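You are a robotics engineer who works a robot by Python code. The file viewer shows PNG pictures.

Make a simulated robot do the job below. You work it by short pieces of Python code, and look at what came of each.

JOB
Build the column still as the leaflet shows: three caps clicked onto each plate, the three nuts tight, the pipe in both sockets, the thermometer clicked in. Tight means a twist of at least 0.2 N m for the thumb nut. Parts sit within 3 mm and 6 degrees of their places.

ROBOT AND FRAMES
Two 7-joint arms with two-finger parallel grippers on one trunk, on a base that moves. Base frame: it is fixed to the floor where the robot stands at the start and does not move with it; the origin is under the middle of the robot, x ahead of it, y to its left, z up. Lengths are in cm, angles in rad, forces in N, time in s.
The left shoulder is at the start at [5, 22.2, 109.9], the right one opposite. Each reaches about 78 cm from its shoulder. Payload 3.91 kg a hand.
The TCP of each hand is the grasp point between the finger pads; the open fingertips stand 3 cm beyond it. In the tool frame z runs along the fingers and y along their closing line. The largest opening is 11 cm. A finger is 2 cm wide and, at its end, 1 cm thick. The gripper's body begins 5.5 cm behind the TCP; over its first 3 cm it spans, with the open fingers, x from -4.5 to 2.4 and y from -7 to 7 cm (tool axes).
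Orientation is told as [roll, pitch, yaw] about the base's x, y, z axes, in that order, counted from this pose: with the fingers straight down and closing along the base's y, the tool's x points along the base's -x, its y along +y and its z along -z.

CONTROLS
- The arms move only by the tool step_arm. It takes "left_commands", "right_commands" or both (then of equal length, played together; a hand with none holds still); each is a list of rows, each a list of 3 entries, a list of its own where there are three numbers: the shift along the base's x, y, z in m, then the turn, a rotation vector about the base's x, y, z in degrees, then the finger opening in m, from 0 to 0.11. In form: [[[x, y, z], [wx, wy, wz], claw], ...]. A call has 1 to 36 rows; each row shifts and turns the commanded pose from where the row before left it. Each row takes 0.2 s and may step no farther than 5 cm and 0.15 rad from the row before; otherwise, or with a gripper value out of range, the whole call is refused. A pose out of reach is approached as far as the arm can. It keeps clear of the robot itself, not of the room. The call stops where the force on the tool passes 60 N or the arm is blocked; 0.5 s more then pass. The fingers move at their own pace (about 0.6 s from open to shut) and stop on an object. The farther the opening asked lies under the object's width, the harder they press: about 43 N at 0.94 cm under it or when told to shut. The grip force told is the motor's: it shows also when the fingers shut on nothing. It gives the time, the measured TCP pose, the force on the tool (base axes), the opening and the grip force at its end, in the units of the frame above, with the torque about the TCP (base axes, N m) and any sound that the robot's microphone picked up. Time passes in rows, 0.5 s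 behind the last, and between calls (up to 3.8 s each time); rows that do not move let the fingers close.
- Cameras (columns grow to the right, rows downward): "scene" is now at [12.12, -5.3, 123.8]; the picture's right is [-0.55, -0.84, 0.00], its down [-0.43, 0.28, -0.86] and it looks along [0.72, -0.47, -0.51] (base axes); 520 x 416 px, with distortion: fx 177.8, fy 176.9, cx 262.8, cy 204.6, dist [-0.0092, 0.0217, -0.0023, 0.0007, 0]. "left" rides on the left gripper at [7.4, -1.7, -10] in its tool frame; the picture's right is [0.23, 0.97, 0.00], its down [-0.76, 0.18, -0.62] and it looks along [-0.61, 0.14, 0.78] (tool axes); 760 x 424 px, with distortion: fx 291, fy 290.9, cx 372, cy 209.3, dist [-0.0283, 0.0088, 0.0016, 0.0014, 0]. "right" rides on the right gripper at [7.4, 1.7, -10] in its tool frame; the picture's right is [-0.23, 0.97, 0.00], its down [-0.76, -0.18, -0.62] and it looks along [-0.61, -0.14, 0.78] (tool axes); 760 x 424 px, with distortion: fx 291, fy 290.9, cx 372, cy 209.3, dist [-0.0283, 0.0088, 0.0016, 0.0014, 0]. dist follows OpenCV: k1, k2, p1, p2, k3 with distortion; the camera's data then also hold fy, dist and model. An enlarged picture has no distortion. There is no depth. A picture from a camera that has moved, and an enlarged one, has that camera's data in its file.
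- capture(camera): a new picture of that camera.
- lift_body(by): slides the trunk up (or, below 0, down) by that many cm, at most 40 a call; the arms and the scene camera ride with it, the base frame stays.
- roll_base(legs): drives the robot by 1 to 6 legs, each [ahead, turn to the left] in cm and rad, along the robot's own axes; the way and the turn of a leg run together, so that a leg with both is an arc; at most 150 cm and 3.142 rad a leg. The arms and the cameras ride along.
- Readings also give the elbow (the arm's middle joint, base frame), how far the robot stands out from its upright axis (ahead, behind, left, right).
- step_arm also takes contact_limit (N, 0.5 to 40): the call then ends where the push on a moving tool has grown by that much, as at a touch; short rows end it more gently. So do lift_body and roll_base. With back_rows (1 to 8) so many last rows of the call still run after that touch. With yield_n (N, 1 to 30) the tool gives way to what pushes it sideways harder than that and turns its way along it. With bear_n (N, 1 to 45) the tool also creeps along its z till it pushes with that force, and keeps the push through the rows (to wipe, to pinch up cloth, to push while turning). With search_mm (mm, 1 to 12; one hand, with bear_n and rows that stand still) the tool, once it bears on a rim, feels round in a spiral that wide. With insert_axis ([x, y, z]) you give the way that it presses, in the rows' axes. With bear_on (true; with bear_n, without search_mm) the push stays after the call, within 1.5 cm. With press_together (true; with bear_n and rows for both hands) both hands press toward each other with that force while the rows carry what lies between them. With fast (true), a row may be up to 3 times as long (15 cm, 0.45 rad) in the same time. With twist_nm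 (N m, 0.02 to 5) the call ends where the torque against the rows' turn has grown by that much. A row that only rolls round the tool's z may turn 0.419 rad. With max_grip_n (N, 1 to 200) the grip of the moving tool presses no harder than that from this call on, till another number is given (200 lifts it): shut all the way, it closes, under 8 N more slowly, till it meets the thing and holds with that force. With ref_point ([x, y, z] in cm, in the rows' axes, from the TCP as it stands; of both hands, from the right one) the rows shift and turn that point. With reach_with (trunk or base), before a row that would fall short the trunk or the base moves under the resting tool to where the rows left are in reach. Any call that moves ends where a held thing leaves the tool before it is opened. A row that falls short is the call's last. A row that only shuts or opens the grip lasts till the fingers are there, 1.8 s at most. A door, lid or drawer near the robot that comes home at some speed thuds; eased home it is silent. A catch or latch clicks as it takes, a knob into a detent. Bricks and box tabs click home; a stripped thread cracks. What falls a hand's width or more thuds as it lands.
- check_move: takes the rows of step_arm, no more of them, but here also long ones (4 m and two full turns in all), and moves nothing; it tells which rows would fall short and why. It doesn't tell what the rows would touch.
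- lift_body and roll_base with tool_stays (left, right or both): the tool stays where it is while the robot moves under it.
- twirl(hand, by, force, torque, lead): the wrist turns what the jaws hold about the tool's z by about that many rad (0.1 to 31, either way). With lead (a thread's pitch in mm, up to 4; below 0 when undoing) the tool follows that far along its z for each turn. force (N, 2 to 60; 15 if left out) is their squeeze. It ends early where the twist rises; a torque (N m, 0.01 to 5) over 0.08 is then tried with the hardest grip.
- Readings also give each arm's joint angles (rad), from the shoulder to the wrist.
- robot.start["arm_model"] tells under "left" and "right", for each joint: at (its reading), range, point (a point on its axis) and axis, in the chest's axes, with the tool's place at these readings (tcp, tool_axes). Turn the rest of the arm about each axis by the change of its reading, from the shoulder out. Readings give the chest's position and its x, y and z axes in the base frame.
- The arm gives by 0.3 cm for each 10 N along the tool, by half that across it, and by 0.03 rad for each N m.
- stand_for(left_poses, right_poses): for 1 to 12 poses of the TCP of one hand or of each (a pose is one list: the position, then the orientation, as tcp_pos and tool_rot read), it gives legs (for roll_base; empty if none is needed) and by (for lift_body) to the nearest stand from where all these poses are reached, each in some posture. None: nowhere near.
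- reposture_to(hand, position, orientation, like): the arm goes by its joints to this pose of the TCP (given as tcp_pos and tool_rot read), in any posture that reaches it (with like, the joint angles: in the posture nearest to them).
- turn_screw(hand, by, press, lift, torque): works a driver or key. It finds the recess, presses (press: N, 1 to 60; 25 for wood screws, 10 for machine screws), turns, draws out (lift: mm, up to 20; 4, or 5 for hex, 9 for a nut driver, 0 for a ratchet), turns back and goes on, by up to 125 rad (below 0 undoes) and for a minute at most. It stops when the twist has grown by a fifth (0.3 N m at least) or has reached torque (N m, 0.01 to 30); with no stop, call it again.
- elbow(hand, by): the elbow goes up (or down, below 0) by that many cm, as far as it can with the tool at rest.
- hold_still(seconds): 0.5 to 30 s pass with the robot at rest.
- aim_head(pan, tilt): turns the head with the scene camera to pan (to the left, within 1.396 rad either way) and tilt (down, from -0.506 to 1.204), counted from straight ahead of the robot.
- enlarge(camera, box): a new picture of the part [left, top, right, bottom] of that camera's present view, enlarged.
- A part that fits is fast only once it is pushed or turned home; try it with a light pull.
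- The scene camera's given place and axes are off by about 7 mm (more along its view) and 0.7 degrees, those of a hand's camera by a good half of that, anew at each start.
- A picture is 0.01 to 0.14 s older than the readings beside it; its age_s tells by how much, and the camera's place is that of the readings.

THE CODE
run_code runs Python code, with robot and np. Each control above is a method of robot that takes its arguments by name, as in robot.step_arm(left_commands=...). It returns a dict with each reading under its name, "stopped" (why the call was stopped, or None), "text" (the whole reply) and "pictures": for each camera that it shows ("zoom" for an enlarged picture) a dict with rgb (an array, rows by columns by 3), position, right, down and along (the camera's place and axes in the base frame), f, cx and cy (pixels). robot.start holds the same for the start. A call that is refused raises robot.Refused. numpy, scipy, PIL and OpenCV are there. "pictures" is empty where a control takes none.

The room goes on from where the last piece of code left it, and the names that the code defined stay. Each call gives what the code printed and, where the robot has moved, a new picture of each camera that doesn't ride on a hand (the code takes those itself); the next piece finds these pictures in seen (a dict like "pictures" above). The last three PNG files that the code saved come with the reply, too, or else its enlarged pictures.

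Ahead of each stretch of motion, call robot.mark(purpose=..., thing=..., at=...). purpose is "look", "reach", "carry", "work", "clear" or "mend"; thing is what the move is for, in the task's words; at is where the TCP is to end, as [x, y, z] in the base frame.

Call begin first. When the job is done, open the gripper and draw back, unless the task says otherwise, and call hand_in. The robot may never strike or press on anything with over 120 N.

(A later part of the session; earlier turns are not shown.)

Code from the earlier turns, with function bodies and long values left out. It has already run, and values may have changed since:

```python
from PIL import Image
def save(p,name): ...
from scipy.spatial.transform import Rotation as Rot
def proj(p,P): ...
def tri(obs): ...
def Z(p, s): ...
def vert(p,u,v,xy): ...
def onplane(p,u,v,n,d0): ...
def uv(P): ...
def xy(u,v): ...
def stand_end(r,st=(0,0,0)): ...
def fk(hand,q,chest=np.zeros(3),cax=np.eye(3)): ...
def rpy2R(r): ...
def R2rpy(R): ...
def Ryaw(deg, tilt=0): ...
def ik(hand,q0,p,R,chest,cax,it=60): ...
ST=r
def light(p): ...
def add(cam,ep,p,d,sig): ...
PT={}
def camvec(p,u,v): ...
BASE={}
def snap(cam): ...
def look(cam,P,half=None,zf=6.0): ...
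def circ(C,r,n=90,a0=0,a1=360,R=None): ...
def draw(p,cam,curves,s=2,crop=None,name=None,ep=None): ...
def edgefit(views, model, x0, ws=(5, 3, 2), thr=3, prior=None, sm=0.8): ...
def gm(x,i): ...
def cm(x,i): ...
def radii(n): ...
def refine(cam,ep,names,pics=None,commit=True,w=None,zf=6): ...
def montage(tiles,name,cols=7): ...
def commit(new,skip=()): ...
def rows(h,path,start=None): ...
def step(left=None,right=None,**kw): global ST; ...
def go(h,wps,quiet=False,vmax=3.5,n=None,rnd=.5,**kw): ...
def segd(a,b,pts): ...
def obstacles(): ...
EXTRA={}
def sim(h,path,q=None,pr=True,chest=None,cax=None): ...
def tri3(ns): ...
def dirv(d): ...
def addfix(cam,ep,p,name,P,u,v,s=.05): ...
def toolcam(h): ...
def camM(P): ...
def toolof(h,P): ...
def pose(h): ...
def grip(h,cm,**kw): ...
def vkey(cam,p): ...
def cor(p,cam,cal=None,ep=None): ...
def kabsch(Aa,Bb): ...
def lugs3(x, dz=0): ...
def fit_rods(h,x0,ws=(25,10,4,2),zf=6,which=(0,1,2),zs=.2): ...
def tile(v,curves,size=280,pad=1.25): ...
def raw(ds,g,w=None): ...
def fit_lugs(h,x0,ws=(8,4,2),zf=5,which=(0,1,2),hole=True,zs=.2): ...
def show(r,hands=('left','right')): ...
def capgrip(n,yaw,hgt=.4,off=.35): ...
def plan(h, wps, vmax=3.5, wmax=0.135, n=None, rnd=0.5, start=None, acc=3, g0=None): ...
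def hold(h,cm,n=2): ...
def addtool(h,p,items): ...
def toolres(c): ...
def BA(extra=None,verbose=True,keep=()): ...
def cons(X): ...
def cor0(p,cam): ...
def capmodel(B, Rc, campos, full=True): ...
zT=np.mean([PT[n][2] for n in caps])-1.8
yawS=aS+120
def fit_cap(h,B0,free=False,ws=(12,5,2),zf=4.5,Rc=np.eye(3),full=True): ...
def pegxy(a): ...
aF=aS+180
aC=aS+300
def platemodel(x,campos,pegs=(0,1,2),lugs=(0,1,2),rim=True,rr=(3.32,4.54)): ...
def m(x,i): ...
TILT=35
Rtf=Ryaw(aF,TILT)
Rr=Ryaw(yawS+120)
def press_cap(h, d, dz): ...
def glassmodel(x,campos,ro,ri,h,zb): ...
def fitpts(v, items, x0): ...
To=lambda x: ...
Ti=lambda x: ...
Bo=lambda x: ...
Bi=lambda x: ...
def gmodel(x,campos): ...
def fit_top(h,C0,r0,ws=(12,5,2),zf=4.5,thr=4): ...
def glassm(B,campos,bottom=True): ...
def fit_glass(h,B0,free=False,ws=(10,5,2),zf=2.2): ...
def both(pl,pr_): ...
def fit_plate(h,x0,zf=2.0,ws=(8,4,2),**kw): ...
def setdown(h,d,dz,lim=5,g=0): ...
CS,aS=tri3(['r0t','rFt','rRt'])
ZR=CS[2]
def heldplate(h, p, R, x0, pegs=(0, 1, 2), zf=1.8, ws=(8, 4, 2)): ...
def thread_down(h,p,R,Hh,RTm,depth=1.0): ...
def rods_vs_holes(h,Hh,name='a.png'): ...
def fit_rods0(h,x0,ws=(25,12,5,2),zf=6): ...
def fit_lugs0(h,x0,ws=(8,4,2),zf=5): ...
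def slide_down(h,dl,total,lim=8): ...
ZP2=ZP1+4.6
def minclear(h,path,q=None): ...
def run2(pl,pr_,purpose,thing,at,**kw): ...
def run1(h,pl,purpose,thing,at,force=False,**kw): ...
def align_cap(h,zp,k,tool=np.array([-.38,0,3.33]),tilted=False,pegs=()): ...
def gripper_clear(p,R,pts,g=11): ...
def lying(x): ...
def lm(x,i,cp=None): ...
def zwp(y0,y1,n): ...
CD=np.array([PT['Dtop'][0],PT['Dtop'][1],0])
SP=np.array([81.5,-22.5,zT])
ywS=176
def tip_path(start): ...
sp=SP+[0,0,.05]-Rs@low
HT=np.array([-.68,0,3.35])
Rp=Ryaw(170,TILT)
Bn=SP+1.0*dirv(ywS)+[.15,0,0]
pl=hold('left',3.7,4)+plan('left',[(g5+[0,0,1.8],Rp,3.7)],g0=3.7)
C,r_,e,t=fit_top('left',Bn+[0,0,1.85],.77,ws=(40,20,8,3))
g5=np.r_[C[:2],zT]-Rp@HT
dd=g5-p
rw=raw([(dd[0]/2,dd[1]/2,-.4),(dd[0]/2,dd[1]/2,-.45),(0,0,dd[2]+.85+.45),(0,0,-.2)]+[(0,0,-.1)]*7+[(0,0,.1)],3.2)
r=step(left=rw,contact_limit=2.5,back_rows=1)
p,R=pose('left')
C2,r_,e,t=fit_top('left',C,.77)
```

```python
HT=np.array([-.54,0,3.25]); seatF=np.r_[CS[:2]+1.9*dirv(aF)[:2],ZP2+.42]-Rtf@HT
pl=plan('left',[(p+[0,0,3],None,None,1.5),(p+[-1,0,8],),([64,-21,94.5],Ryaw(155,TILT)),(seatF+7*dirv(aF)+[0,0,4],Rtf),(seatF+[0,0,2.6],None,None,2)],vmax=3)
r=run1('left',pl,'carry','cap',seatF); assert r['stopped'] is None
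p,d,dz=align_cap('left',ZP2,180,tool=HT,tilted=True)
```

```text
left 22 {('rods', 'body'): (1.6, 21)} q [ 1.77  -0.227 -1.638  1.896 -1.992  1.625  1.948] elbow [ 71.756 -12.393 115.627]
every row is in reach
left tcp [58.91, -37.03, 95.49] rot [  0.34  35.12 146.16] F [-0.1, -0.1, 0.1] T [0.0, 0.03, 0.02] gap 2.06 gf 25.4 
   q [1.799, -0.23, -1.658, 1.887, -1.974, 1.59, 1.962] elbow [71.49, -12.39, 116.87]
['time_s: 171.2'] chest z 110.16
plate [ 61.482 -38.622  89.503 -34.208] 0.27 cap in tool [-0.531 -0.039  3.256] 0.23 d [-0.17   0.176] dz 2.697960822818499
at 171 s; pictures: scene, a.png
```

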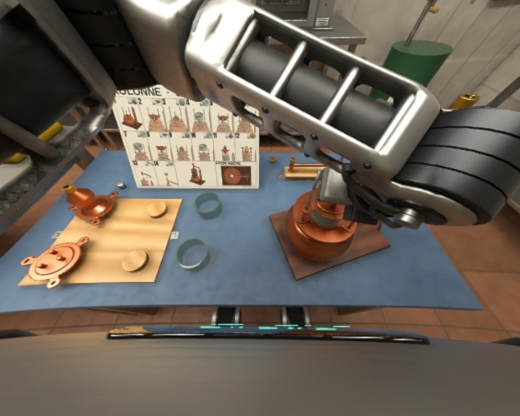

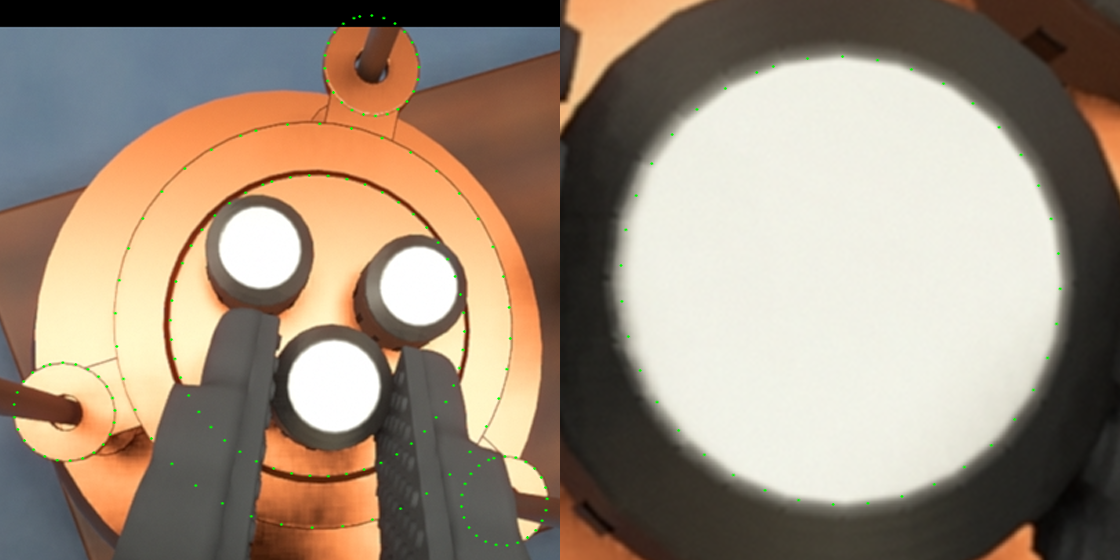

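```python
robot.mark(purpose='work',thing='cap',at=[float(a) for a in p+np.r_[d,-dz]])
r=press_cap('left',d,dz)
def check_caps(h,zp):
    xp2,e,t=fit_plate(h,np.r_[CS[:2],zp,aS],pegs=()); print(xp2,e)
    for a in (60,180,300):
        C,r_,e,_=fit_top(h,xp2[:3]+1.9*dirv(xp2[3]+a)+[0,0,2.2],.77); print(a,C[:2]-(xp2[:3]+1.9*dirv(xp2[3]+a))[:2],round(r_,3),e)
    Image.fromarray(tile(*t,600,1.05)).save('a.png')
p1,R=pose('left'); print(p1-p); check_caps('left',ZP2)
```

```text
left tcp [58.76, -36.99, 92.8] rot [  0.17  35.7  146.22] F [-0.8, -0.5, 0.4] T [-0.06, -0.04, 0.02] gap 2.06 gf 25.4 
   q [1.768, -0.253, -1.738, 1.895, -2.032, 1.557, 2.019] elbow [71.39, -13.02, 115.86]
['time_s: 174.6', 'heard: snap', "stopped in row 14 (left hand): the force on the tool changed by as much as was asked; the commanded pose now lies on the row's line, as far along as the tool got"] chest z 110.34
[-0.175  0.361 -2.618]
[ 61.497 -38.452  89.581 -34.322] 0.42
60 [-0.019  0.007] 0.78 0.29
180 [-0.006 -0.002] 0.77 0.19
300 [-0.009  0.004] 0.775 0.3
at 175 s; pictures: scene, a.png
```

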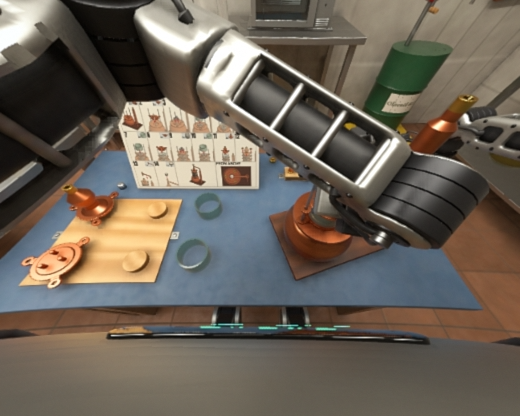

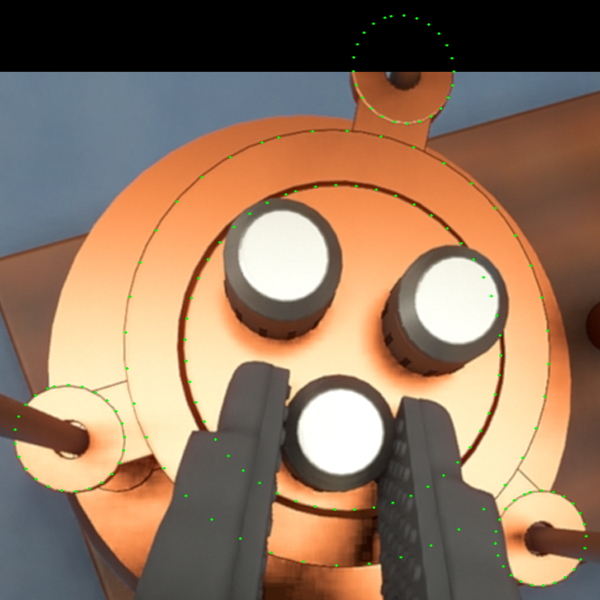

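```python
EXTRA.pop('g1'); p,R=pose('left'); Rl=Ryaw(yawS)
gG=PT['g1']+[0,0,4.75]+.5*dirv(yawS)
pl=hold('left',2.8)+plan('left',[(p+[0,0,2.5]+.7*dirv(aF),None,2.8,1.5),(p+6*dirv(aF)+[0,0,4],None,3.2),([63,-20,95],Ryaw(125,20),7),(gG+[0,-2,10],Ryaw(yawS+8,3),9.6),(gG+[0,0,5],Rl,9.8)],g0=2.8)
r=run1('left',pl,'reach','glass ring',gG)
G1,e,t=fit_glass('left',PT['g1']); print(G1,e,PT['g1']); Image.fromarray(tile(*t,500,1.1)).save('a.png')
```

```text
left 20 {('rods', 'body'): (1.5, 0), ('rods', 'fing'): (1.8, 4), ('pot', 'fing'): (2.9, 0)} q [ 1.534  0.978 -1.968  2.421 -1.915  1.309  0.257] elbow [ 75.489  21.093 108.904]
every row is in reach
left tcp [68.16, -5.82, 81.6] rot [ 0.   -0.57 85.66] F [0.4, -0.1, -0.3] T [0.01, 0.02, 0.01] gap 9.76 gf 0.1 
   q [1.508, 0.962, -1.951, 2.41, -1.92, 1.323, 0.264] elbow [75.72, 20.52, 108.55]
['time_s: 179.7'] chest z 110.47
[68.102 -6.049 72.057] 0.25 [68.175 -6.136 72.057]
at 180 s; pictures: scene, a.png
```

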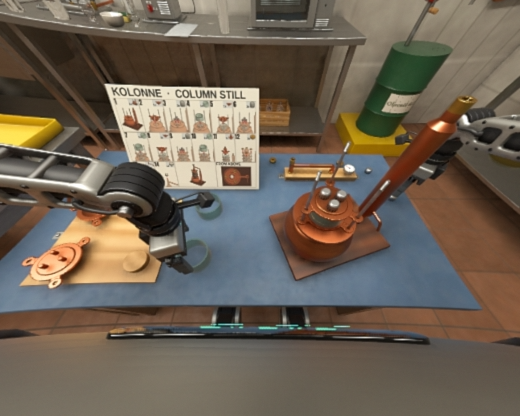

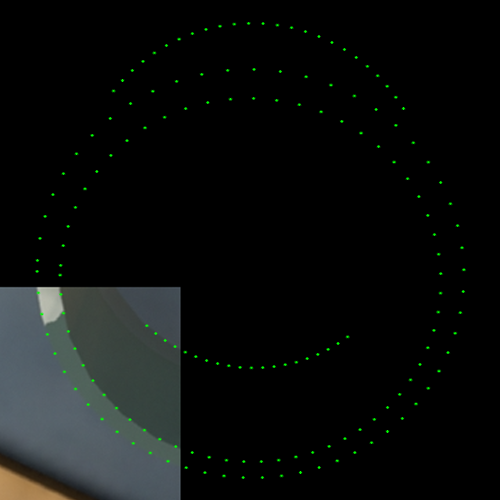

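```python
_step=step
def step(left=None,right=None,**kw):
    r=_step(left=left,right=right,**kw)
    for c_ in ('left','right','scene'): snap(c_)
    return r
p,R=pose('left'); G1,e,t=fit_glass('left',PT['g1']); print(G1,e); assert e<.8 and np.linalg.norm(G1-PT['g1'])<.4
gG=G1+[0,0,4.7]+.5*dirv(yawS)
pl=plan('left',[(gG+[0,0,2],Rl,9.4),(gG,None,9.0)],vmax=1.3)+[(gG,Rl,.09)]+[(gG,Rl,0)]*6
r=run1('left',pl,'reach','glass ring',gG,max_grip_n=22)
p,R=pose('left'); G,e,t2=fit_glass('left',p+R@[.5,0,4.7],True); HG=(G-p)@R; print(HG,e)
montage([tile(*t,500,1.1),tile(*t2,500,1.1)],'a.png',cols=2)
assert e<.8 and 7.5<ST['left_finger_gap']<8.1 and ST['left_grip_force']>10
seatG=np.r_[CS[:2],ZP2]-Rl@HG
pl=plan('left',[(p+[0,0,7],),([66,-20,106.5],Rl),([seatG[0],seatG[1]+1,107.5],),([seatG[0],seatG[1],102],),(seatG+[0,0,2.7],None,None,2)])
r=run1('left',pl,'carry','glass ring',seatG)
p,R=pose('left'); G,e,t=fit_glass('left',p+R@HG,True); print((G-p)@R,e,G)
xp,e,t2=fit_plate('left',np.r_[CS[:2],ZP2,aS],pegs=()); print(xp,e)
montage([tile(*t,600,1.1),tile(*t2,600,1.05)],'b.png',cols=2)
```

```text
[68.063 -6.137 72.057] 0.52
left 14 {} q [ 1.392  0.933 -2.022  2.332 -2.082  1.234  0.276] elbow [ 75.752  20.156 106.205]
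every row is in reach
left tcp [68.33, -5.99, 76.76] rot [-0.17  0.06 85.54] F [-0.6, 0.0, 1.0] T [-0.03, -0.01, 0.03] gap 7.74 gf 21.6 
   q [1.391, 0.922, -2.025, 2.318, -2.082, 1.225, 0.276] elbow [75.79, 19.79, 106.5]
['time_s: 183.5', 'left_mean force: [-0.06, -0.02, 0.17]', 'right_mean force: [0.02, 0.03, -0.01]'] chest z 110.67
[ 0.447 -0.027  4.584] 0.25
left 22 {('rods', 'body'): (2.0, 21), ('rods', 'bump'): (2.0, 21)} q [ 1.84  -0.194 -1.663  1.423 -1.286  1.471  0.354] elbow [ 71.85  -11.368 118.174]
every row is in reach
left tcp [61.57, -38.18, 96.9] rot [-0.23  0.06 85.54] F [0.1, -0.3, -1.4] T [-0.01, 0.02, 0.03] gap 7.74 gf 20.8 
   q [1.855, -0.188, -1.649, 1.429, -1.278, 1.484, 0.356] elbow [71.62, -11.15, 117.89]
['time_s: 188.3'] chest z 109.83
[ 0.451 -0.03   4.58 ] 0.25 [ 61.626 -38.505  92.315]
[ 61.626 -38.672  89.56  -33.777] 0.38
at 188 s; pictures: scene, a.png, b.png
```

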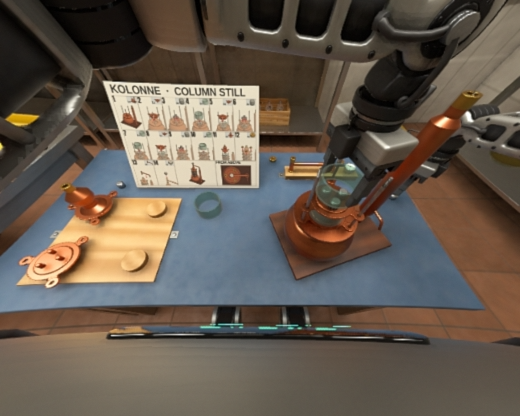

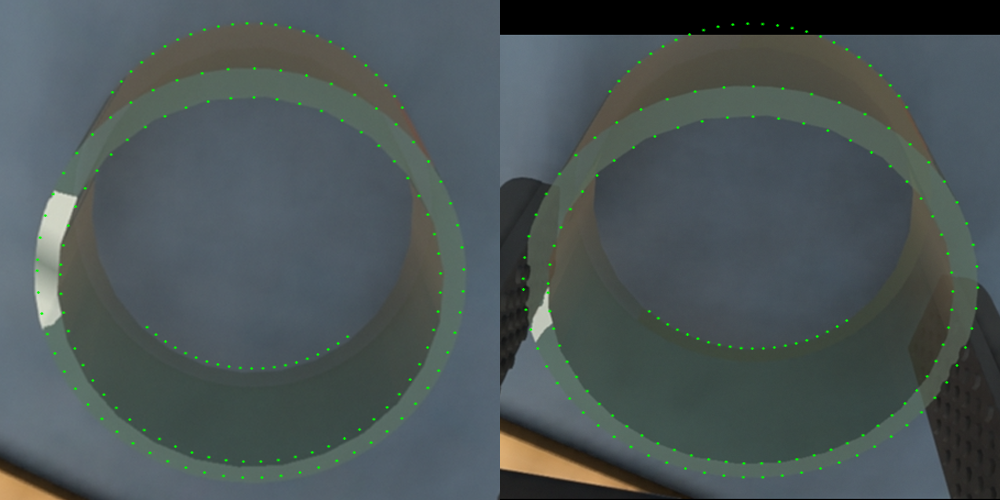

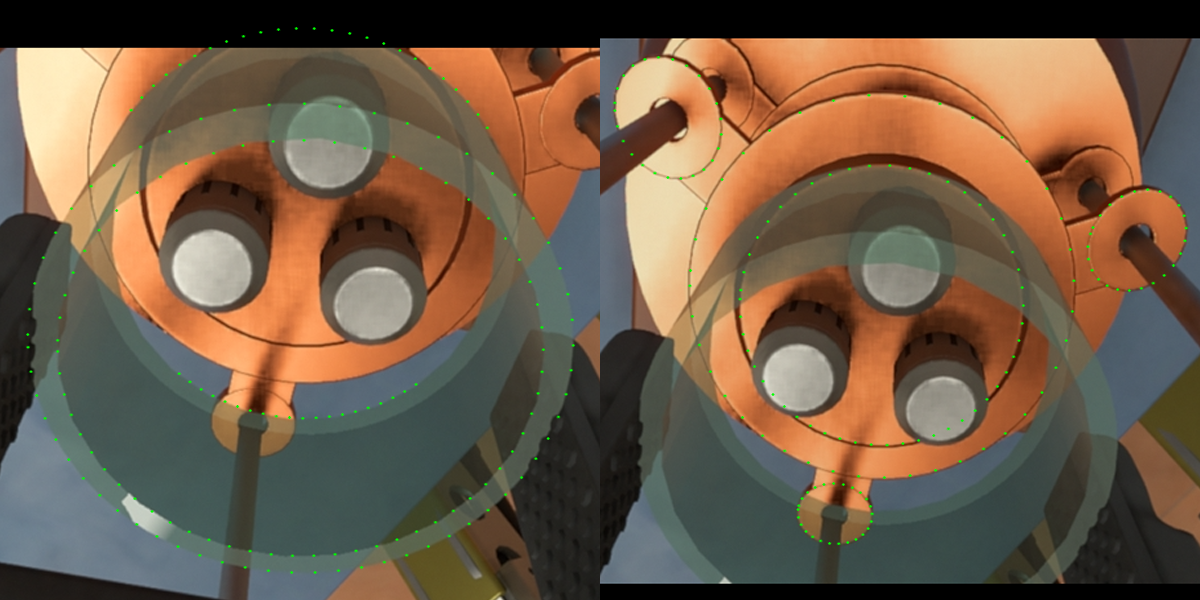

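```python
d=(xp[:3]-G); setdown('left',d[:2],-d[2])
p1,R=pose('left'); print(p1-p)
G,e,t=fit_glass('left',p1+R@HG,True); xp,e2,t2=fit_plate('left',xp,pegs=()); print(G-xp[:3],e,e2,(G-p1)@R)
draw(look('scene',[CS[0],CS[1],91],zf=5.5),'scene',[circ(np.r_[CS[:2],ZP2],3.975,60),circ(np.r_[CS[:2],ZP2+4.18],3.975,60),circ(np.r_[CS[:2],ZP2],4.56,40)],1.8,name='a.png')
```

```text
left tcp [61.82, -38.42, 94.28] rot [-0.23  0.06 85.49] F [-0.7, 0.1, 1.0] T [0.01, -0.06, 0.01] gap 7.74 gf 21.1 
   q [1.812, -0.199, -1.691, 1.433, -1.314, 1.44, 0.363] elbow [71.88, -11.58, 116.46]
['time_s: 191.2', "stopped in row 12 (left hand): the force on the tool changed by as much as was asked; the commanded pose now lies on the row's line, as far along as the tool got"] chest z 109.83
[-0.005 -0.176 -2.759]
[-0.006 -0.006  0.085] 0.29 0.48 [ 0.452 -0.029  4.584]
at 191 s; pictures: scene, a.png
```

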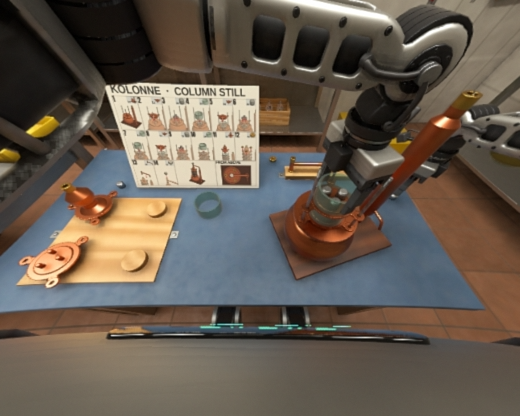

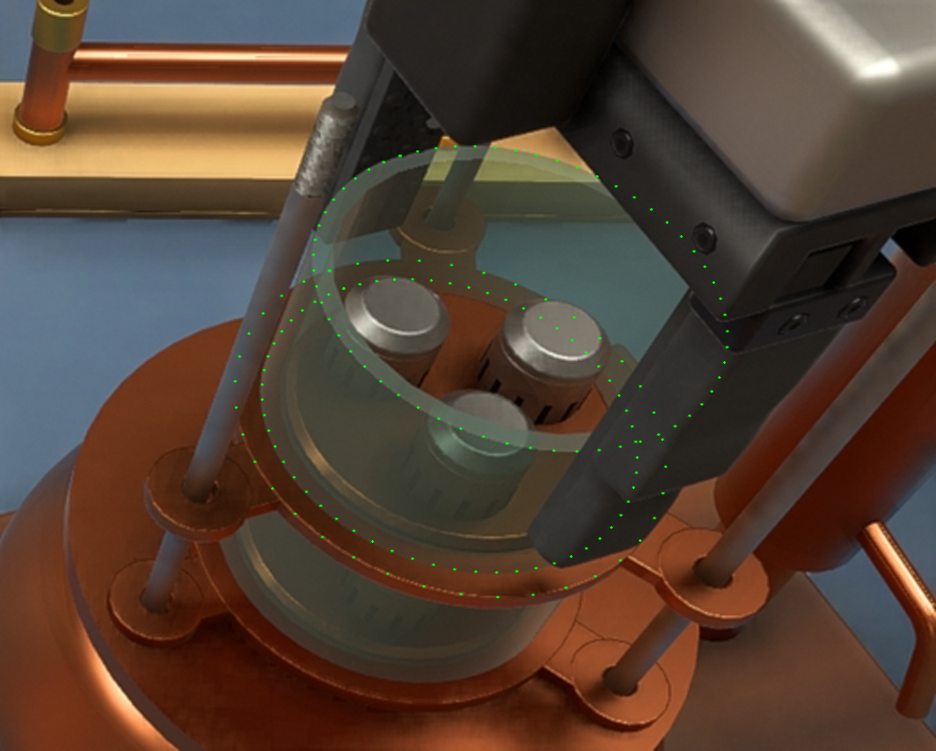

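```python
EXTRA.pop('plateB'); CB,aBp=tri3(['B0','B1','B2']); yawB=aBp+120; gB=CB+.55*dirv(yawB)+[0,0,3.42]; print(CB,yawB)
p,R=pose('left')
pl=hold('left',8.8,3)+plan('left',[([p[0],p[1],98],None,8.8,2),([p[0],p[1],105.5],None,8.6),([71,-15,104],Ryaw(80),7),(gB+[-.5,-5,14],Ryaw(yawB+2),5.8),(gB+[0,0,4],Ryaw(yawB),5.8)],g0=8.8)
r=run1('left',pl,'reach','plate',gB)
xb,e,t2=fit_plate('left',np.r_[CB,aBp],ws=(12,6,3,2)); print(xb,e)
B7,e,t=fit_cap('right',np.r_[PT['cap7'][:2],zT]); print(B7,e,PT['cap7'])
montage([tile(*t2,560,1.05),tile(*t,560)],'a.png',cols=2); save(BASE['left'],'b.png')
```

```text
[79.63  24.728 74.612] 67.22077977651728
left 32 {('rods', 'body'): (0.8, 3), ('rods', 'fing'): (2.2, 6), ('rods', 'bump'): (0.7, 0), ('pot', 'fing'): (2.1, 0)} q [ 1.615  1.882 -1.903  1.929 -1.688  1.304 -1.493] elbow [ 54.301  36.167 108.857]
every row is in reach
left tcp [79.86, 25.04, 82.14] rot [ 0.34  0.06 67.15] F [0.0, 0.4, -0.6] T [-0.02, 0.0, 0.03] gap 5.85 gf 0.0 
   q [1.531, 1.876, -1.817, 1.936, -1.662, 1.306, -1.491] elbow [54.53, 36.11, 108.96]
['time_s: 198.2'] chest z 109.19
[ 79.694  24.633  74.697 -52.737] 0.3
[ 63.458 -71.633  72.057] 0.68 [ 63.445 -71.614  73.855]
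at 198 s; pictures: scene, a.png, b.png
```

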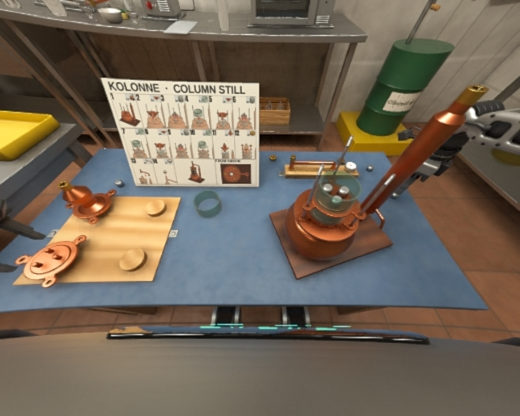

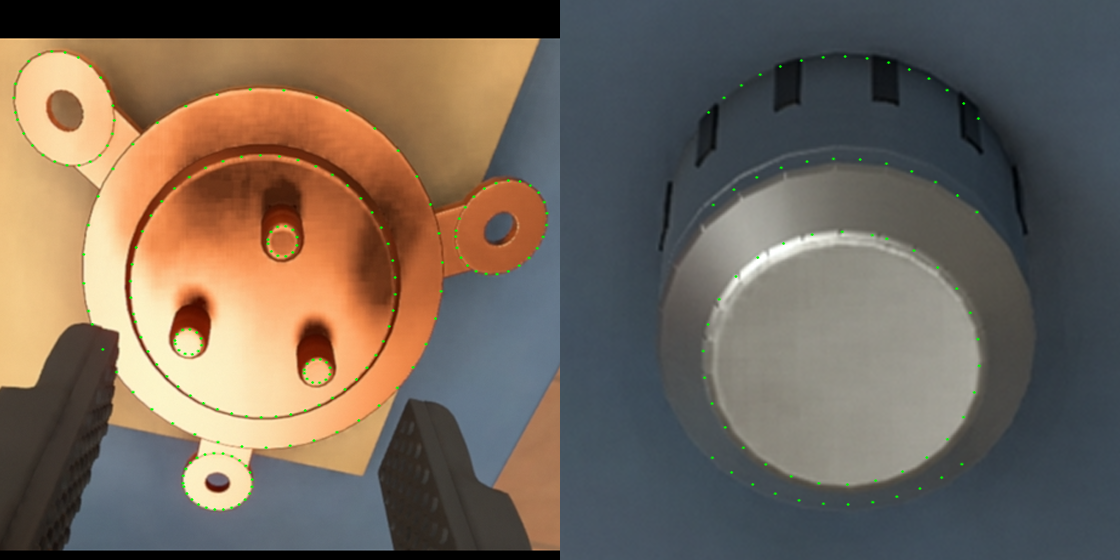

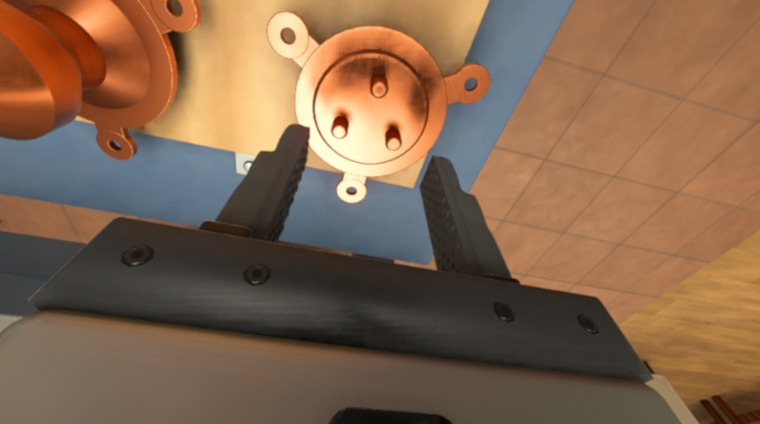

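```python
yawB=xb[3]+120; gB=xb[:3]+.55*dirv(yawB)+[0,0,3.38]; gR=np.r_[B7[:2],zT+3.3]-.3*dirv(yawS+120)
pl=plan('left',[(gB+[0,0,2],Ryaw(yawB),5.4),(gB,None,5.2)],vmax=1.3); pr_=plan('right',[(gR+[0,0,1.5],Rr,3.6),(gR,None,3.2)],vmax=1.3)
run2(pl,pr_,'reach','plate',gB)
r=step(left=raw([(0,0,0)],0),right=raw([(0,0,0)],0),max_grip_n=200); show(r)
assert 4.1<r['left_finger_gap']<4.35 and 1.95<r['right_finger_gap']<2.2
p,R=pose('left'); hov=CS+.55*dirv(yawS)+[0,0,3.4+.4+2.6]
pl=plan('left',[(p+[0,0,5],None),([74,-8,100],Ryaw(76)),(hov+[2.5,10,.5],None),(hov,Ryaw(yawS))])
p,R=pose('right'); pr_=plan('right',[(p+[0,0,8],),([56,-70,96],),([52,-66,104],)],n=len(pl))
r=run2(pl,pr_,'carry','plate',[hov[0],hov[1],ZP2+4.6+3.4]); assert r['stopped'] is None
p,R=pose('left')
xh,e,Hw,t=heldplate('left',p,R,[.55,0,3.4,0,0,0]); print(xh,e); Hh=(Hw-p)@R; print(Hw)
C,r_,e,t2=fit_top('left',PT['rRt'],.195,ws=(20,8,3,2),zf=6); print(C-PT['rRt'],r_,e)
xp,e,t3=fit_plate('left',np.r_[CS[:2],ZP2,aS],pegs=(),lugs=(0,2),zf=2.4); print(xp,e)
montage([tile(*t,500,1.05),tile(*t2,500),tile(*t3,500,1.05)],'a.png',cols=3)
```

```text
left 7 {} q [ 1.494  1.827 -1.928  1.888 -1.694  1.155 -1.473] elbow [ 55.868  35.849 108.937]
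right 7 {} q [ 1.228  0.992 -1.537  1.14  -1.637  1.263 -0.703] elbow [ 37.721 -62.634 103.22 ]
7 every row is in reach
left tcp [79.93, 25.04, 78.18] rot [ 0.    0.17 67.21] F [0.1, -0.2, 0.6] T [-0.01, 0.03, 0.0] gap 5.22 gf 0.0 
   q [1.47, 1.822, -1.911, 1.892, -1.689, 1.148, -1.466] elbow [56.1, 35.87, 109.18]
right tcp [63.68, -71.57, 75.27] rot [   0.06    0.   -154.47] F [0.6, 0.2, -0.2] T [0.03, 0.0, -0.01] gap 3.25 gf 0.1 
   q [1.22, 0.991, -1.531, 1.138, -1.641, 1.26, -0.703] elbow [37.7, -62.42, 103.42]
['time_s: 200.1'] chest z 109.18
left tcp [79.94, 25.03, 78.18] rot [ 0.    0.17 67.21] F [-0.3, 0.0, -0.6] T [0.06, 0.0, -0.02] gap 4.21 gf 43.5 
   q [1.47, 1.822, -1.911, 1.892, -1.689, 1.148, -1.466] elbow [56.1, 35.87, 109.18]
right tcp [63.67, -71.57, 75.26] rot [   0.06    0.   -154.47] F [0.4, 0.4, -0.2] T [0.01, -0.01, 0.01] gap 2.07 gf 42.6 
   q [1.22, 0.991, -1.531, 1.138, -1.641, 1.258, -0.703] elbow [37.7, -62.42, 103.42]
['time_s: 201.1', 'left_mean force: [0.01, 0.01, 0.07]', 'right_mean force: [0.24, -0.17, 0.12]'] chest z 109.18
left 25 {} q [ 1.996 -0.202 -1.465  1.281 -1.174  1.7    0.294] elbow [ 70.251 -10.971 121.241]
right 25 {} q [ 1.777  1.415 -1.336  1.765 -1.447  1.987 -0.478] elbow [ 25.876 -63.228 110.977]
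25 every row is in reach
left tcp [61.66, -38.34, 106.57] rot [-0.11 -0.4  85.43] F [0.0, 0.6, -4.9] T [0.01, 0.0, 0.01] gap 4.21 gf 42.8 
   q [1.979, -0.206, -1.482, 1.29, -1.183, 1.688, 0.295] elbow [69.98, -11.02, 121.59]
right tcp [51.98, -65.79, 103.91] rot [   0.06    0.   -154.47] F [-0.5, -1.1, -0.5] T [0.0, 0.0, 0.01] gap 2.07 gf 42.8 
   q [1.655, 1.422, -1.229, 1.785, -1.461, 1.983, -0.469] elbow [25.59, -63.01, 111.26]
['time_s: 206.6'] chest z 110.17
[ 0.504 -0.018  3.449 -0.307 -0.171 -0.393] 0.28
[[ 62.148 -32.58  103.07 ]
 [ 56.193 -41.096 102.914]
 [ 66.547 -41.995 102.951]]
[0.002 0.03  0.   ] 0.22448105960817816 0.45
[ 61.604 -38.643  89.388 -33.645] 0.32
at 207 s; pictures: scene, a.png
```

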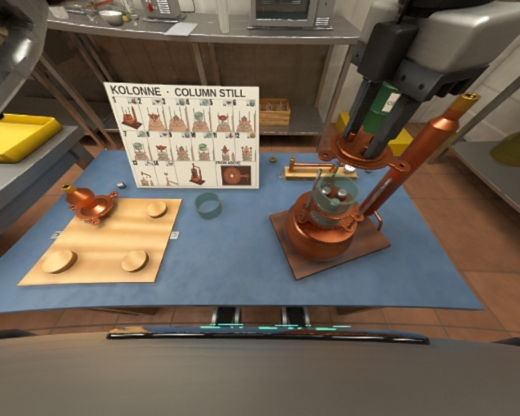

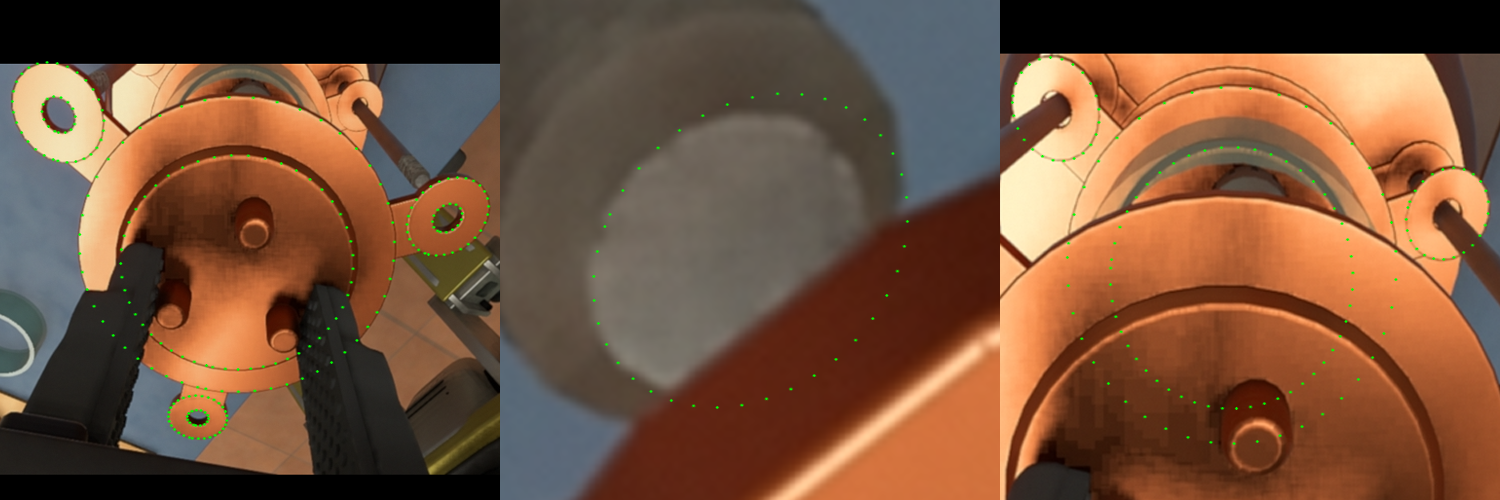

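```python
RTm=np.array([PT[n] for n in ('r0t','rRt','rFt')])+[0,.06,-.13]
thread_down('left',p,R,Hh,RTm)
dl=rods_vs_holes('left',Hh)
```

```text
corr [-0.011 -0.031 -2.787] [-0.867  0.303  0.574]
left tcp [61.72, -38.39, 102.96] rot [ 0.    0.74 86.23] F [-1.0, -1.0, -4.0] T [0.03, 0.02, -0.03] gap 4.21 gf 42.5 
   q [1.918, -0.183, -1.531, 1.372, -1.234, 1.599, 0.342] elbow [71.39, -10.85, 120.18]
['time_s: 209.3'] chest z 110.17
rods [ 61.437 -38.575 100.246 -34.372] (0.27, np.float64(0.7)) plate [ 61.484 -38.611  99.358 -34.144] 0.7 [ 61.501 -38.622  99.339] delta [-0.047  0.036  0.888 -0.228]
at 209 s; pictures: scene, a.png
```

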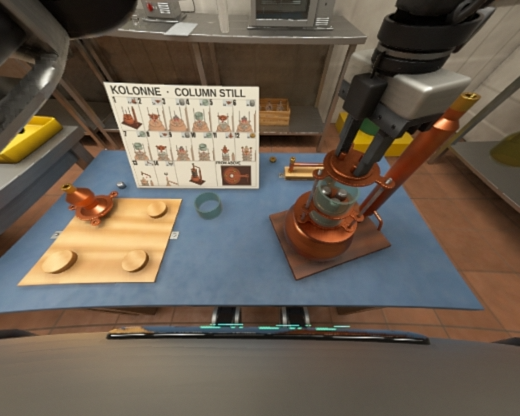

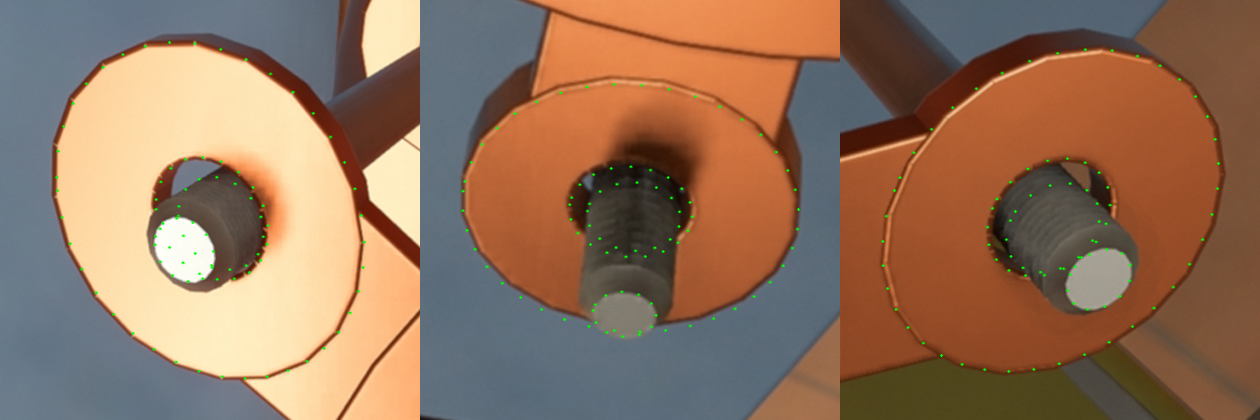

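```python
p,R=pose('left'); ZP3=ZP2+4.6
slide_down('left',dl*[1,.8,1,1],(ZR-dl[2])-ZP3)
p1,R=pose('left'); print(p1-p,(ZR-dl[2])-ZP3)
draw(look('scene',[CS[0],CS[1],94],zf=3.8),'scene',[circ(np.r_[CS[:2],ZP3],4.56,60)],1.8,name='a.png')
```

```text
left tcp [61.62, -38.21, 101.85] rot [ 0.11  0.92 86.23] F [0.2, 1.0, -3.5] T [0.03, 0.0, 0.0] gap 4.21 gf 43.3 
   q [1.902, -0.178, -1.545, 1.388, -1.246, 1.581, 0.349] elbow [71.59, -10.88, 119.83]
['time_s: 211.7', "stopped in row 10 (left hand): the force on the tool changed by as much as was asked; the commanded pose now lies on the row's line, as far along as the tool got"] chest z 110.17
[ 0.056 -0.009 -0.828] 5.274555590847541
at 212 s; pictures: scene, a.png
```

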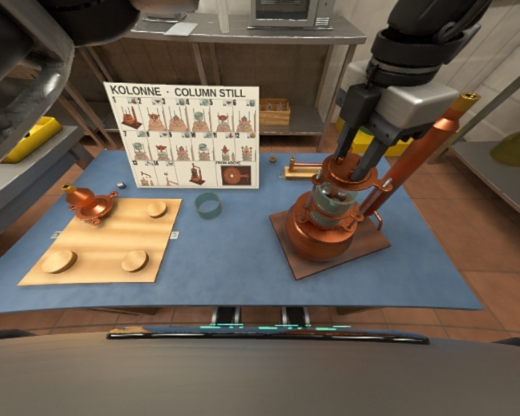

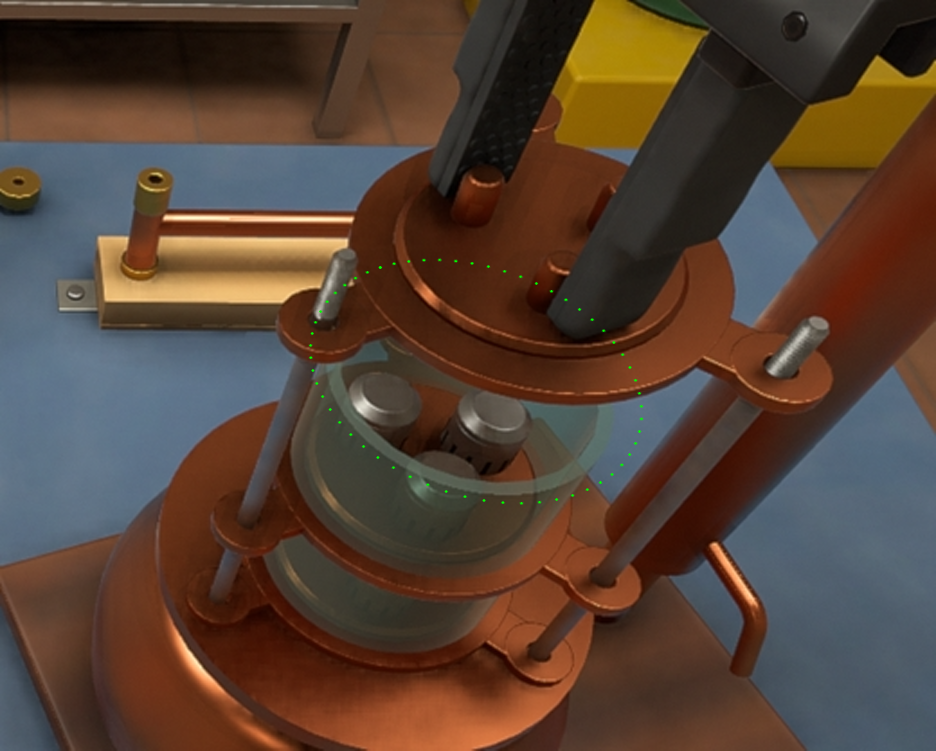

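```python
p,R=pose('left'); xh,e,Hw,t=heldplate('left',p,R,xh); print(xh,e); Hh=(Hw-p)@R; print(Hw)
dl=rods_vs_holes('left',Hh)
for k,n in enumerate(('r0t','rRt','rFt')):
    C,r_,e,_=fit_top('left',PT[n]+[-.1,.05,0],.197,ws=(25,10,4,2),zf=6); print(n,C-Hw[k],round(r_,3),e)
```

```text
[ 0.567 -0.01   3.357 -0.3    0.762  2.973] 0.43
[[ 61.971 -32.72   98.209]
 [ 56.147 -41.301  98.879]
 [ 66.511 -42.054  98.722]]
rods [ 61.516 -38.645 100.379 -34.314] (0.41, np.float64(1.2)) plate [ 61.551 -38.647  98.67  -34.204] 0.67 [ 61.543 -38.692  98.604] delta [-0.035  0.001  1.71  -0.11 ]
r0t [-0.005  0.139  2.118] 0.201 0.23
rRt [-0.063  0.07   1.452] 0.199 0.12
rFt [-0.026  0.038  1.605] 0.2 0.13
at 212 s; pictures: a.png
```

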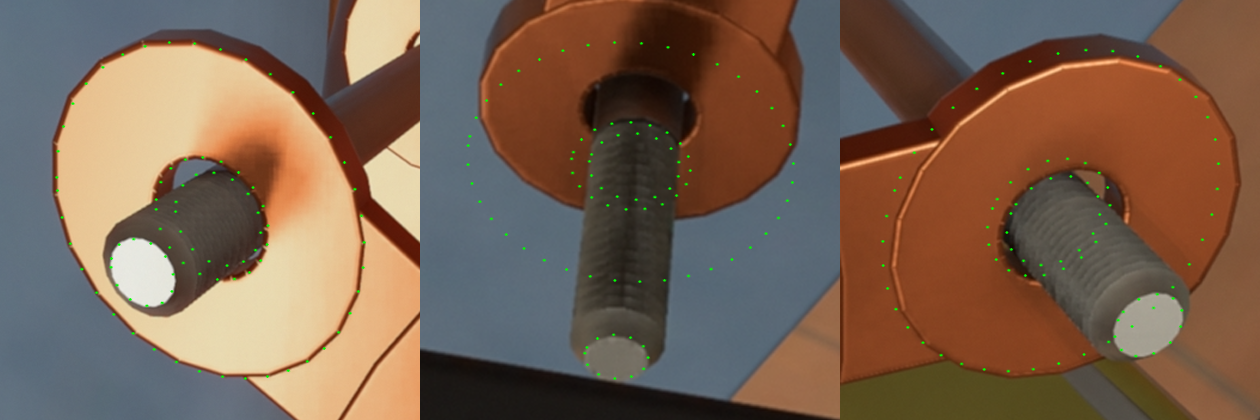

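```python
def perlug(h,Hw,name='a.png'):
    n_=np.cross(Hw[1]-Hw[0],Hw[2]-Hw[0]); n_/=np.linalg.norm(n_)*np.sign(n_[2])
    Q=Rot.align_vectors([n_],[[0,0,1]])[0].as_matrix()
    V=[cor0(look(h,Hw[k]+[0,0,.5],zf=5),h) for k in range(3)]
    def fr(x):
        Qx=Rot.from_rotvec(x[3:6]).as_matrix(); C=Hw.mean(0); return C+x[:3]+(Hw-C)@Qx.T, Qx@Q
    def m(x,i):
        H,Qq=fr(x); return [circ(H[i],1.08,80,R=Qq),circ(H[i],.395,40,R=Qq)]
    x,e,n=edgefit(V,m,np.zeros(6),ws=(14,8,4,2),thr=5); H,Qq=fr(x)
    xr,e2,T1=fit_rods0(h,np.r_[H.mean(0)[:2],ZR,aS]); Rw=np.array(lugs3(xr))[[1,2,0]]
    print(e,e2,'\n',Rw-H)
    montage([tile(V[i],m(x,i)+[circ(np.r_[Rw[i,:2],H[i,2]],.3,30),circ(Rw[i],.197,20)],420) for i in range(3)],name,cols=3)
    return H,Rw
H,Rw=perlug('left',Hw)
```

```text
0.57 (0.25, np.float64(1.5)) 
 [[ 0.008  0.039  2.192]
 [-0.029  0.035  1.487]
 [-0.03   0.006  1.656]]
at 212 s; pictures: a.png
```

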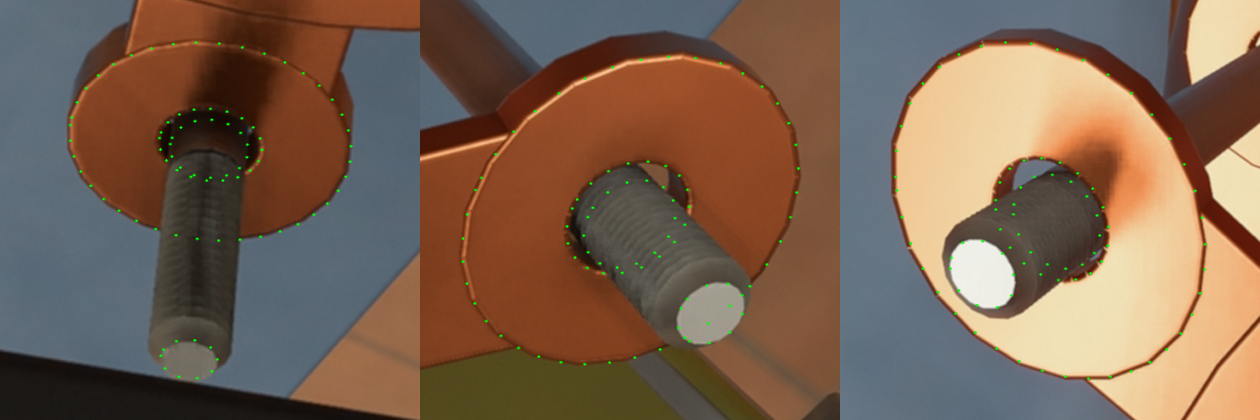

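```python
robot.mark(purpose='mend',thing='plate',at=[61.65,-38.2,ZP3+3.4])
r=step(left=raw([(-.02,.055,.03),(0,0,0)],0)); show(r,['left'])
r=step(left=raw([(0,0,0)]*3,0),bear_n=7,search_mm=1.5); show(r,['left'])
p,R=pose('left'); xh,e,Hw,t=heldplate('left',p,R,xh,ws=(14,8,4,2)); print(xh,e); print(Hw,ZP3)
draw(look('scene',[CS[0],CS[1],94],zf=3.8),'scene',[circ(np.r_[CS[:2],ZP3],4.56,60)],1.8,name='a.png')
```

```text
left tcp [61.64, -38.27, 102.06] rot [ 0.11  0.92 86.23] F [-0.1, 1.5, -3.3] T [-0.01, -0.01, -0.01] gap 4.21 gf 42.4 
   q [1.902, -0.178, -1.543, 1.388, -1.246, 1.583, 0.349] elbow [71.71, -10.85, 119.55]
['time_s: 212.2'] chest z 110.17
left tcp [61.65, -38.38, 97.66] rot [ 0.06  0.46 85.77] F [-0.3, 5.6, 3.6] T [0.21, -0.1, -0.03] gap 4.21 gf 43.2 
   q [1.831, -0.188, -1.611, 1.417, -1.309, 1.515, 0.36] elbow [71.87, -11.22, 117.24]
['time_s: 232.3', 'left_mean force: [-0.12, 2.89, 2.25]', 'right_mean force: [0.03, 0.0, -0.34]', 'the left tool went since the first touch: [0.01, -0.01, -0.02]'] chest z 110.13
[ 0.479 -0.022  3.425 -0.183  0.481 -0.857] 0.35
[[ 62.074 -32.67   94.098]
 [ 56.181 -41.23   94.079]
 [ 66.54  -42.053  93.996]] 94.16581752642573
at 232 s; pictures: scene, a.png
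```

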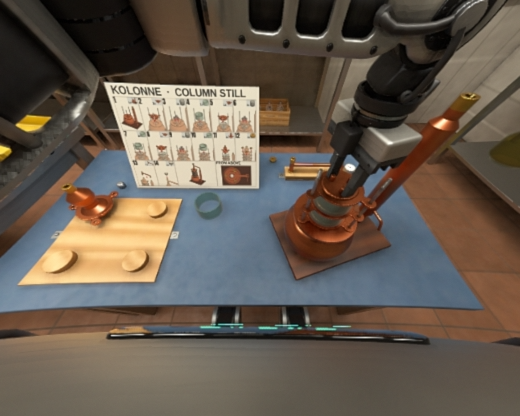

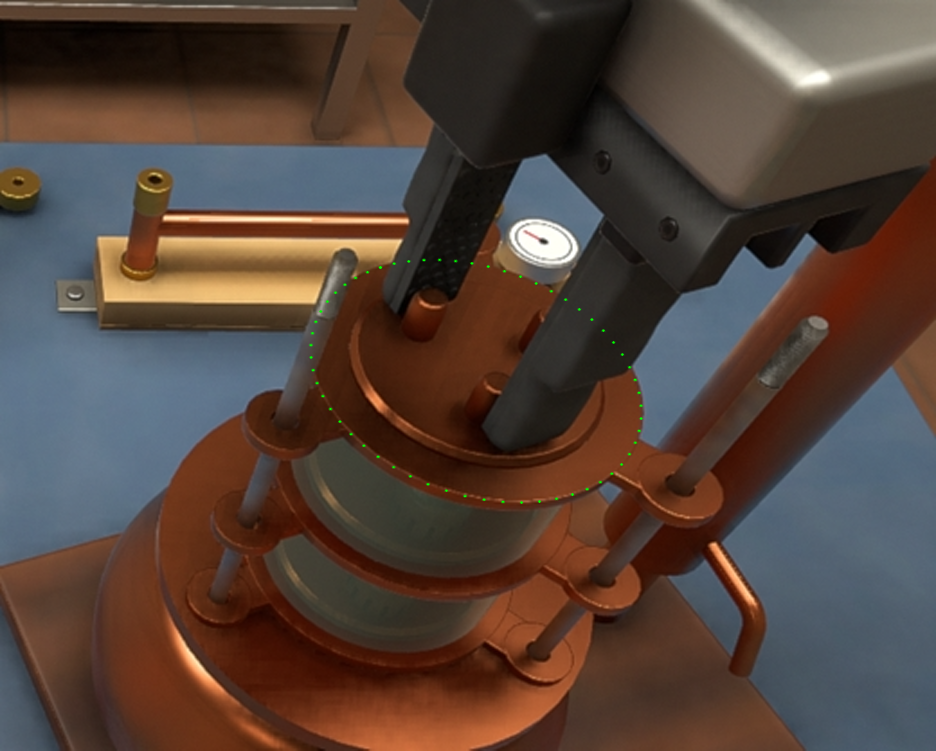

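```python
EXTRA['dome']=(np.vstack([circ(CD+[0,0,z],rr,24) for z,rr in ((74.7,7.1),(79,3.3),(80.3,3.2),(82,1.8),(83.9,1.1))]),0)
q0=ST['left_joint angles']
for yw in range(-10,230,15):
    R_=Ryaw(yw); c1=np.r_[PT['cap1'][:2],zT+3.3]-.2*dirv(yw); O=obstacles(); res={}
    for dz_ in (0,4,9):
        p_=c1+[0,0,dz_]; cam=p_+R_@[8.2,-1.9,-11.1]
        for k in ('leaf','dome'):
            pts,r0=O[k]; d=gripper_clear(p_,R_,pts,3.4); d['cam']=np.linalg.norm(pts-cam,axis=1).min()-2.4
            kk=min(d,key=d.get); 
            if d[kk]<res.get(k,(99,))[0]: res[k]=(round(float(d[kk]),1),kk)
    print(yw,res)
```

```text
-10 {'leaf': (0.5, 'body'), 'dome': (1.4, 'fing')}
5 {'leaf': (0.7, 'body'), 'dome': (0.9, 'fing')}
20 {'leaf': (0.6, 'body'), 'dome': (0.7, 'fing')}
35 {'leaf': (0.4, 'body'), 'dome': (0.0, 'fing')}
50 {'leaf': (1.4, 'body'), 'dome': (0.2, 'fing')}
65 {'leaf': (2.4, 'cam'), 'dome': (0.1, 'fing')}
80 {'leaf': (0.6, 'cam'), 'dome': (0.7, 'fing')}
95 {'leaf': (-0.8, 'cam'), 'dome': (0.6, 'fing')}
110 {'leaf': (-1.6, 'cam'), 'dome': (1.1, 'fing')}
125 {'leaf': (0.6, 'cam'), 'dome': (2.0, 'fing')}
140 {'leaf': (2.4, 'fing'), 'dome': (2.6, 'fing')}
155 {'leaf': (1.1, 'body'), 'dome': (2.6, 'fing')}
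170 {'leaf': (0.4, 'body'), 'dome': (1.8, 'fing')}
185 {'leaf': (0.7, 'body'), 'dome': (1.1, 'fing')}
200 {'leaf': (0.6, 'body'), 'dome': (1.0, 'fing')}
215 {'leaf': (0.6, 'body'), 'dome': (0.3, 'fing')}
at 232 s; pictures: none, as the robot has not moved
```

```python
EXTRA['pot']=(np.vstack([circ(np.r_[CS[:2],z],rr,50) for z,rr in ((76,8.7),(78,9.15),(80,9.0),(82,8.2),(84.5,7.6))]+[circ(np.r_[CS[:2],ZP2],7.1,40)]),0)
R1_=Ryaw(140); c1=np.r_[PT['cap1'][:2],zT+3.3]-.25*dirv(140)
p,R=pose('left')
pl=hold('left',5)+plan('left',[([p[0],p[1],101],None,5.0,2),([p[0],p[1],106],None,5),([76,-20,106],Ryaw(100),4.2),(c1+[-6,-2,22],Ryaw(135),3.8),(c1+[0,0,13],R1_,3.6),(c1+[0,0,4],None,3.6)],g0=5)
seatC=np.r_[CS[:2]+1.9*dirv(aC)[:2],ZP3+.42]-Rr@np.array([-.32,0,3.3])
pr_=hold('right',0,9)+plan('right',[([52.5,-52,105.5],),([seatC[0],seatC[1],105.8],Rr),(seatC+[0,0,3],None,None,1.8)])
r=run2(pl,pr_,'carry','cap',seatC)
p,d,dz=align_cap('right',ZP3,300,tool=np.array([-.32,0,3.28]),pegs=(0,))
save(BASE['left'],'b.png')
```

```text
left 32 {('leaf', 'cam'): (2.3, 31), ('leaf', 'fing'): (2.5, 30), ('rods', 'body'): (2.6, 0), ('rods', 'fing'): (2.5, 4), ('rods', 'bump'): (2.5, 1)} q [ 1.397  0.894 -1.733  0.797 -1.439  1.282 -0.394] elbow [ 76.384  18.918 106.306]
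right 23 {('cond', 'body'): (2.9, 15)} q [ 1.671  0.823 -1.328  2.116 -1.343  1.803  0.47 ] elbow [ 43.217 -61.436 112.818]
32 every row is in reach
left tcp [103.37, 12.12, 79.12] rot [  0.29   0.11 140.49] F [0.3, -0.1, 0.3] T [-0.02, 0.0, 0.0] gap 3.58 gf 0.2 
   q [1.375, 0.887, -1.686, 0.792, -1.463, 1.292, -0.382] elbow [76.18, 18.75, 105.93]
right tcp [61.75, -40.44, 100.75] rot [   0.06    0.   -154.47] F [0.6, 0.4, -1.0] T [0.0, 0.01, 0.03] gap 2.07 gf 42.5 
   q [1.772, 0.836, -1.443, 2.115, -1.309, 1.735, 0.452] elbow [42.72, -61.4, 114.46]
['time_s: 239.8'] chest z 110.02
plate [ 61.625 -38.805  94.261 -34.495] 0.43 cap in tool [-0.398 -0.048  3.28 ] 0.58 d [ 0.051 -0.126] dz 3.0987015922686227
at 240 s; pictures: scene, a.png, b.png
```

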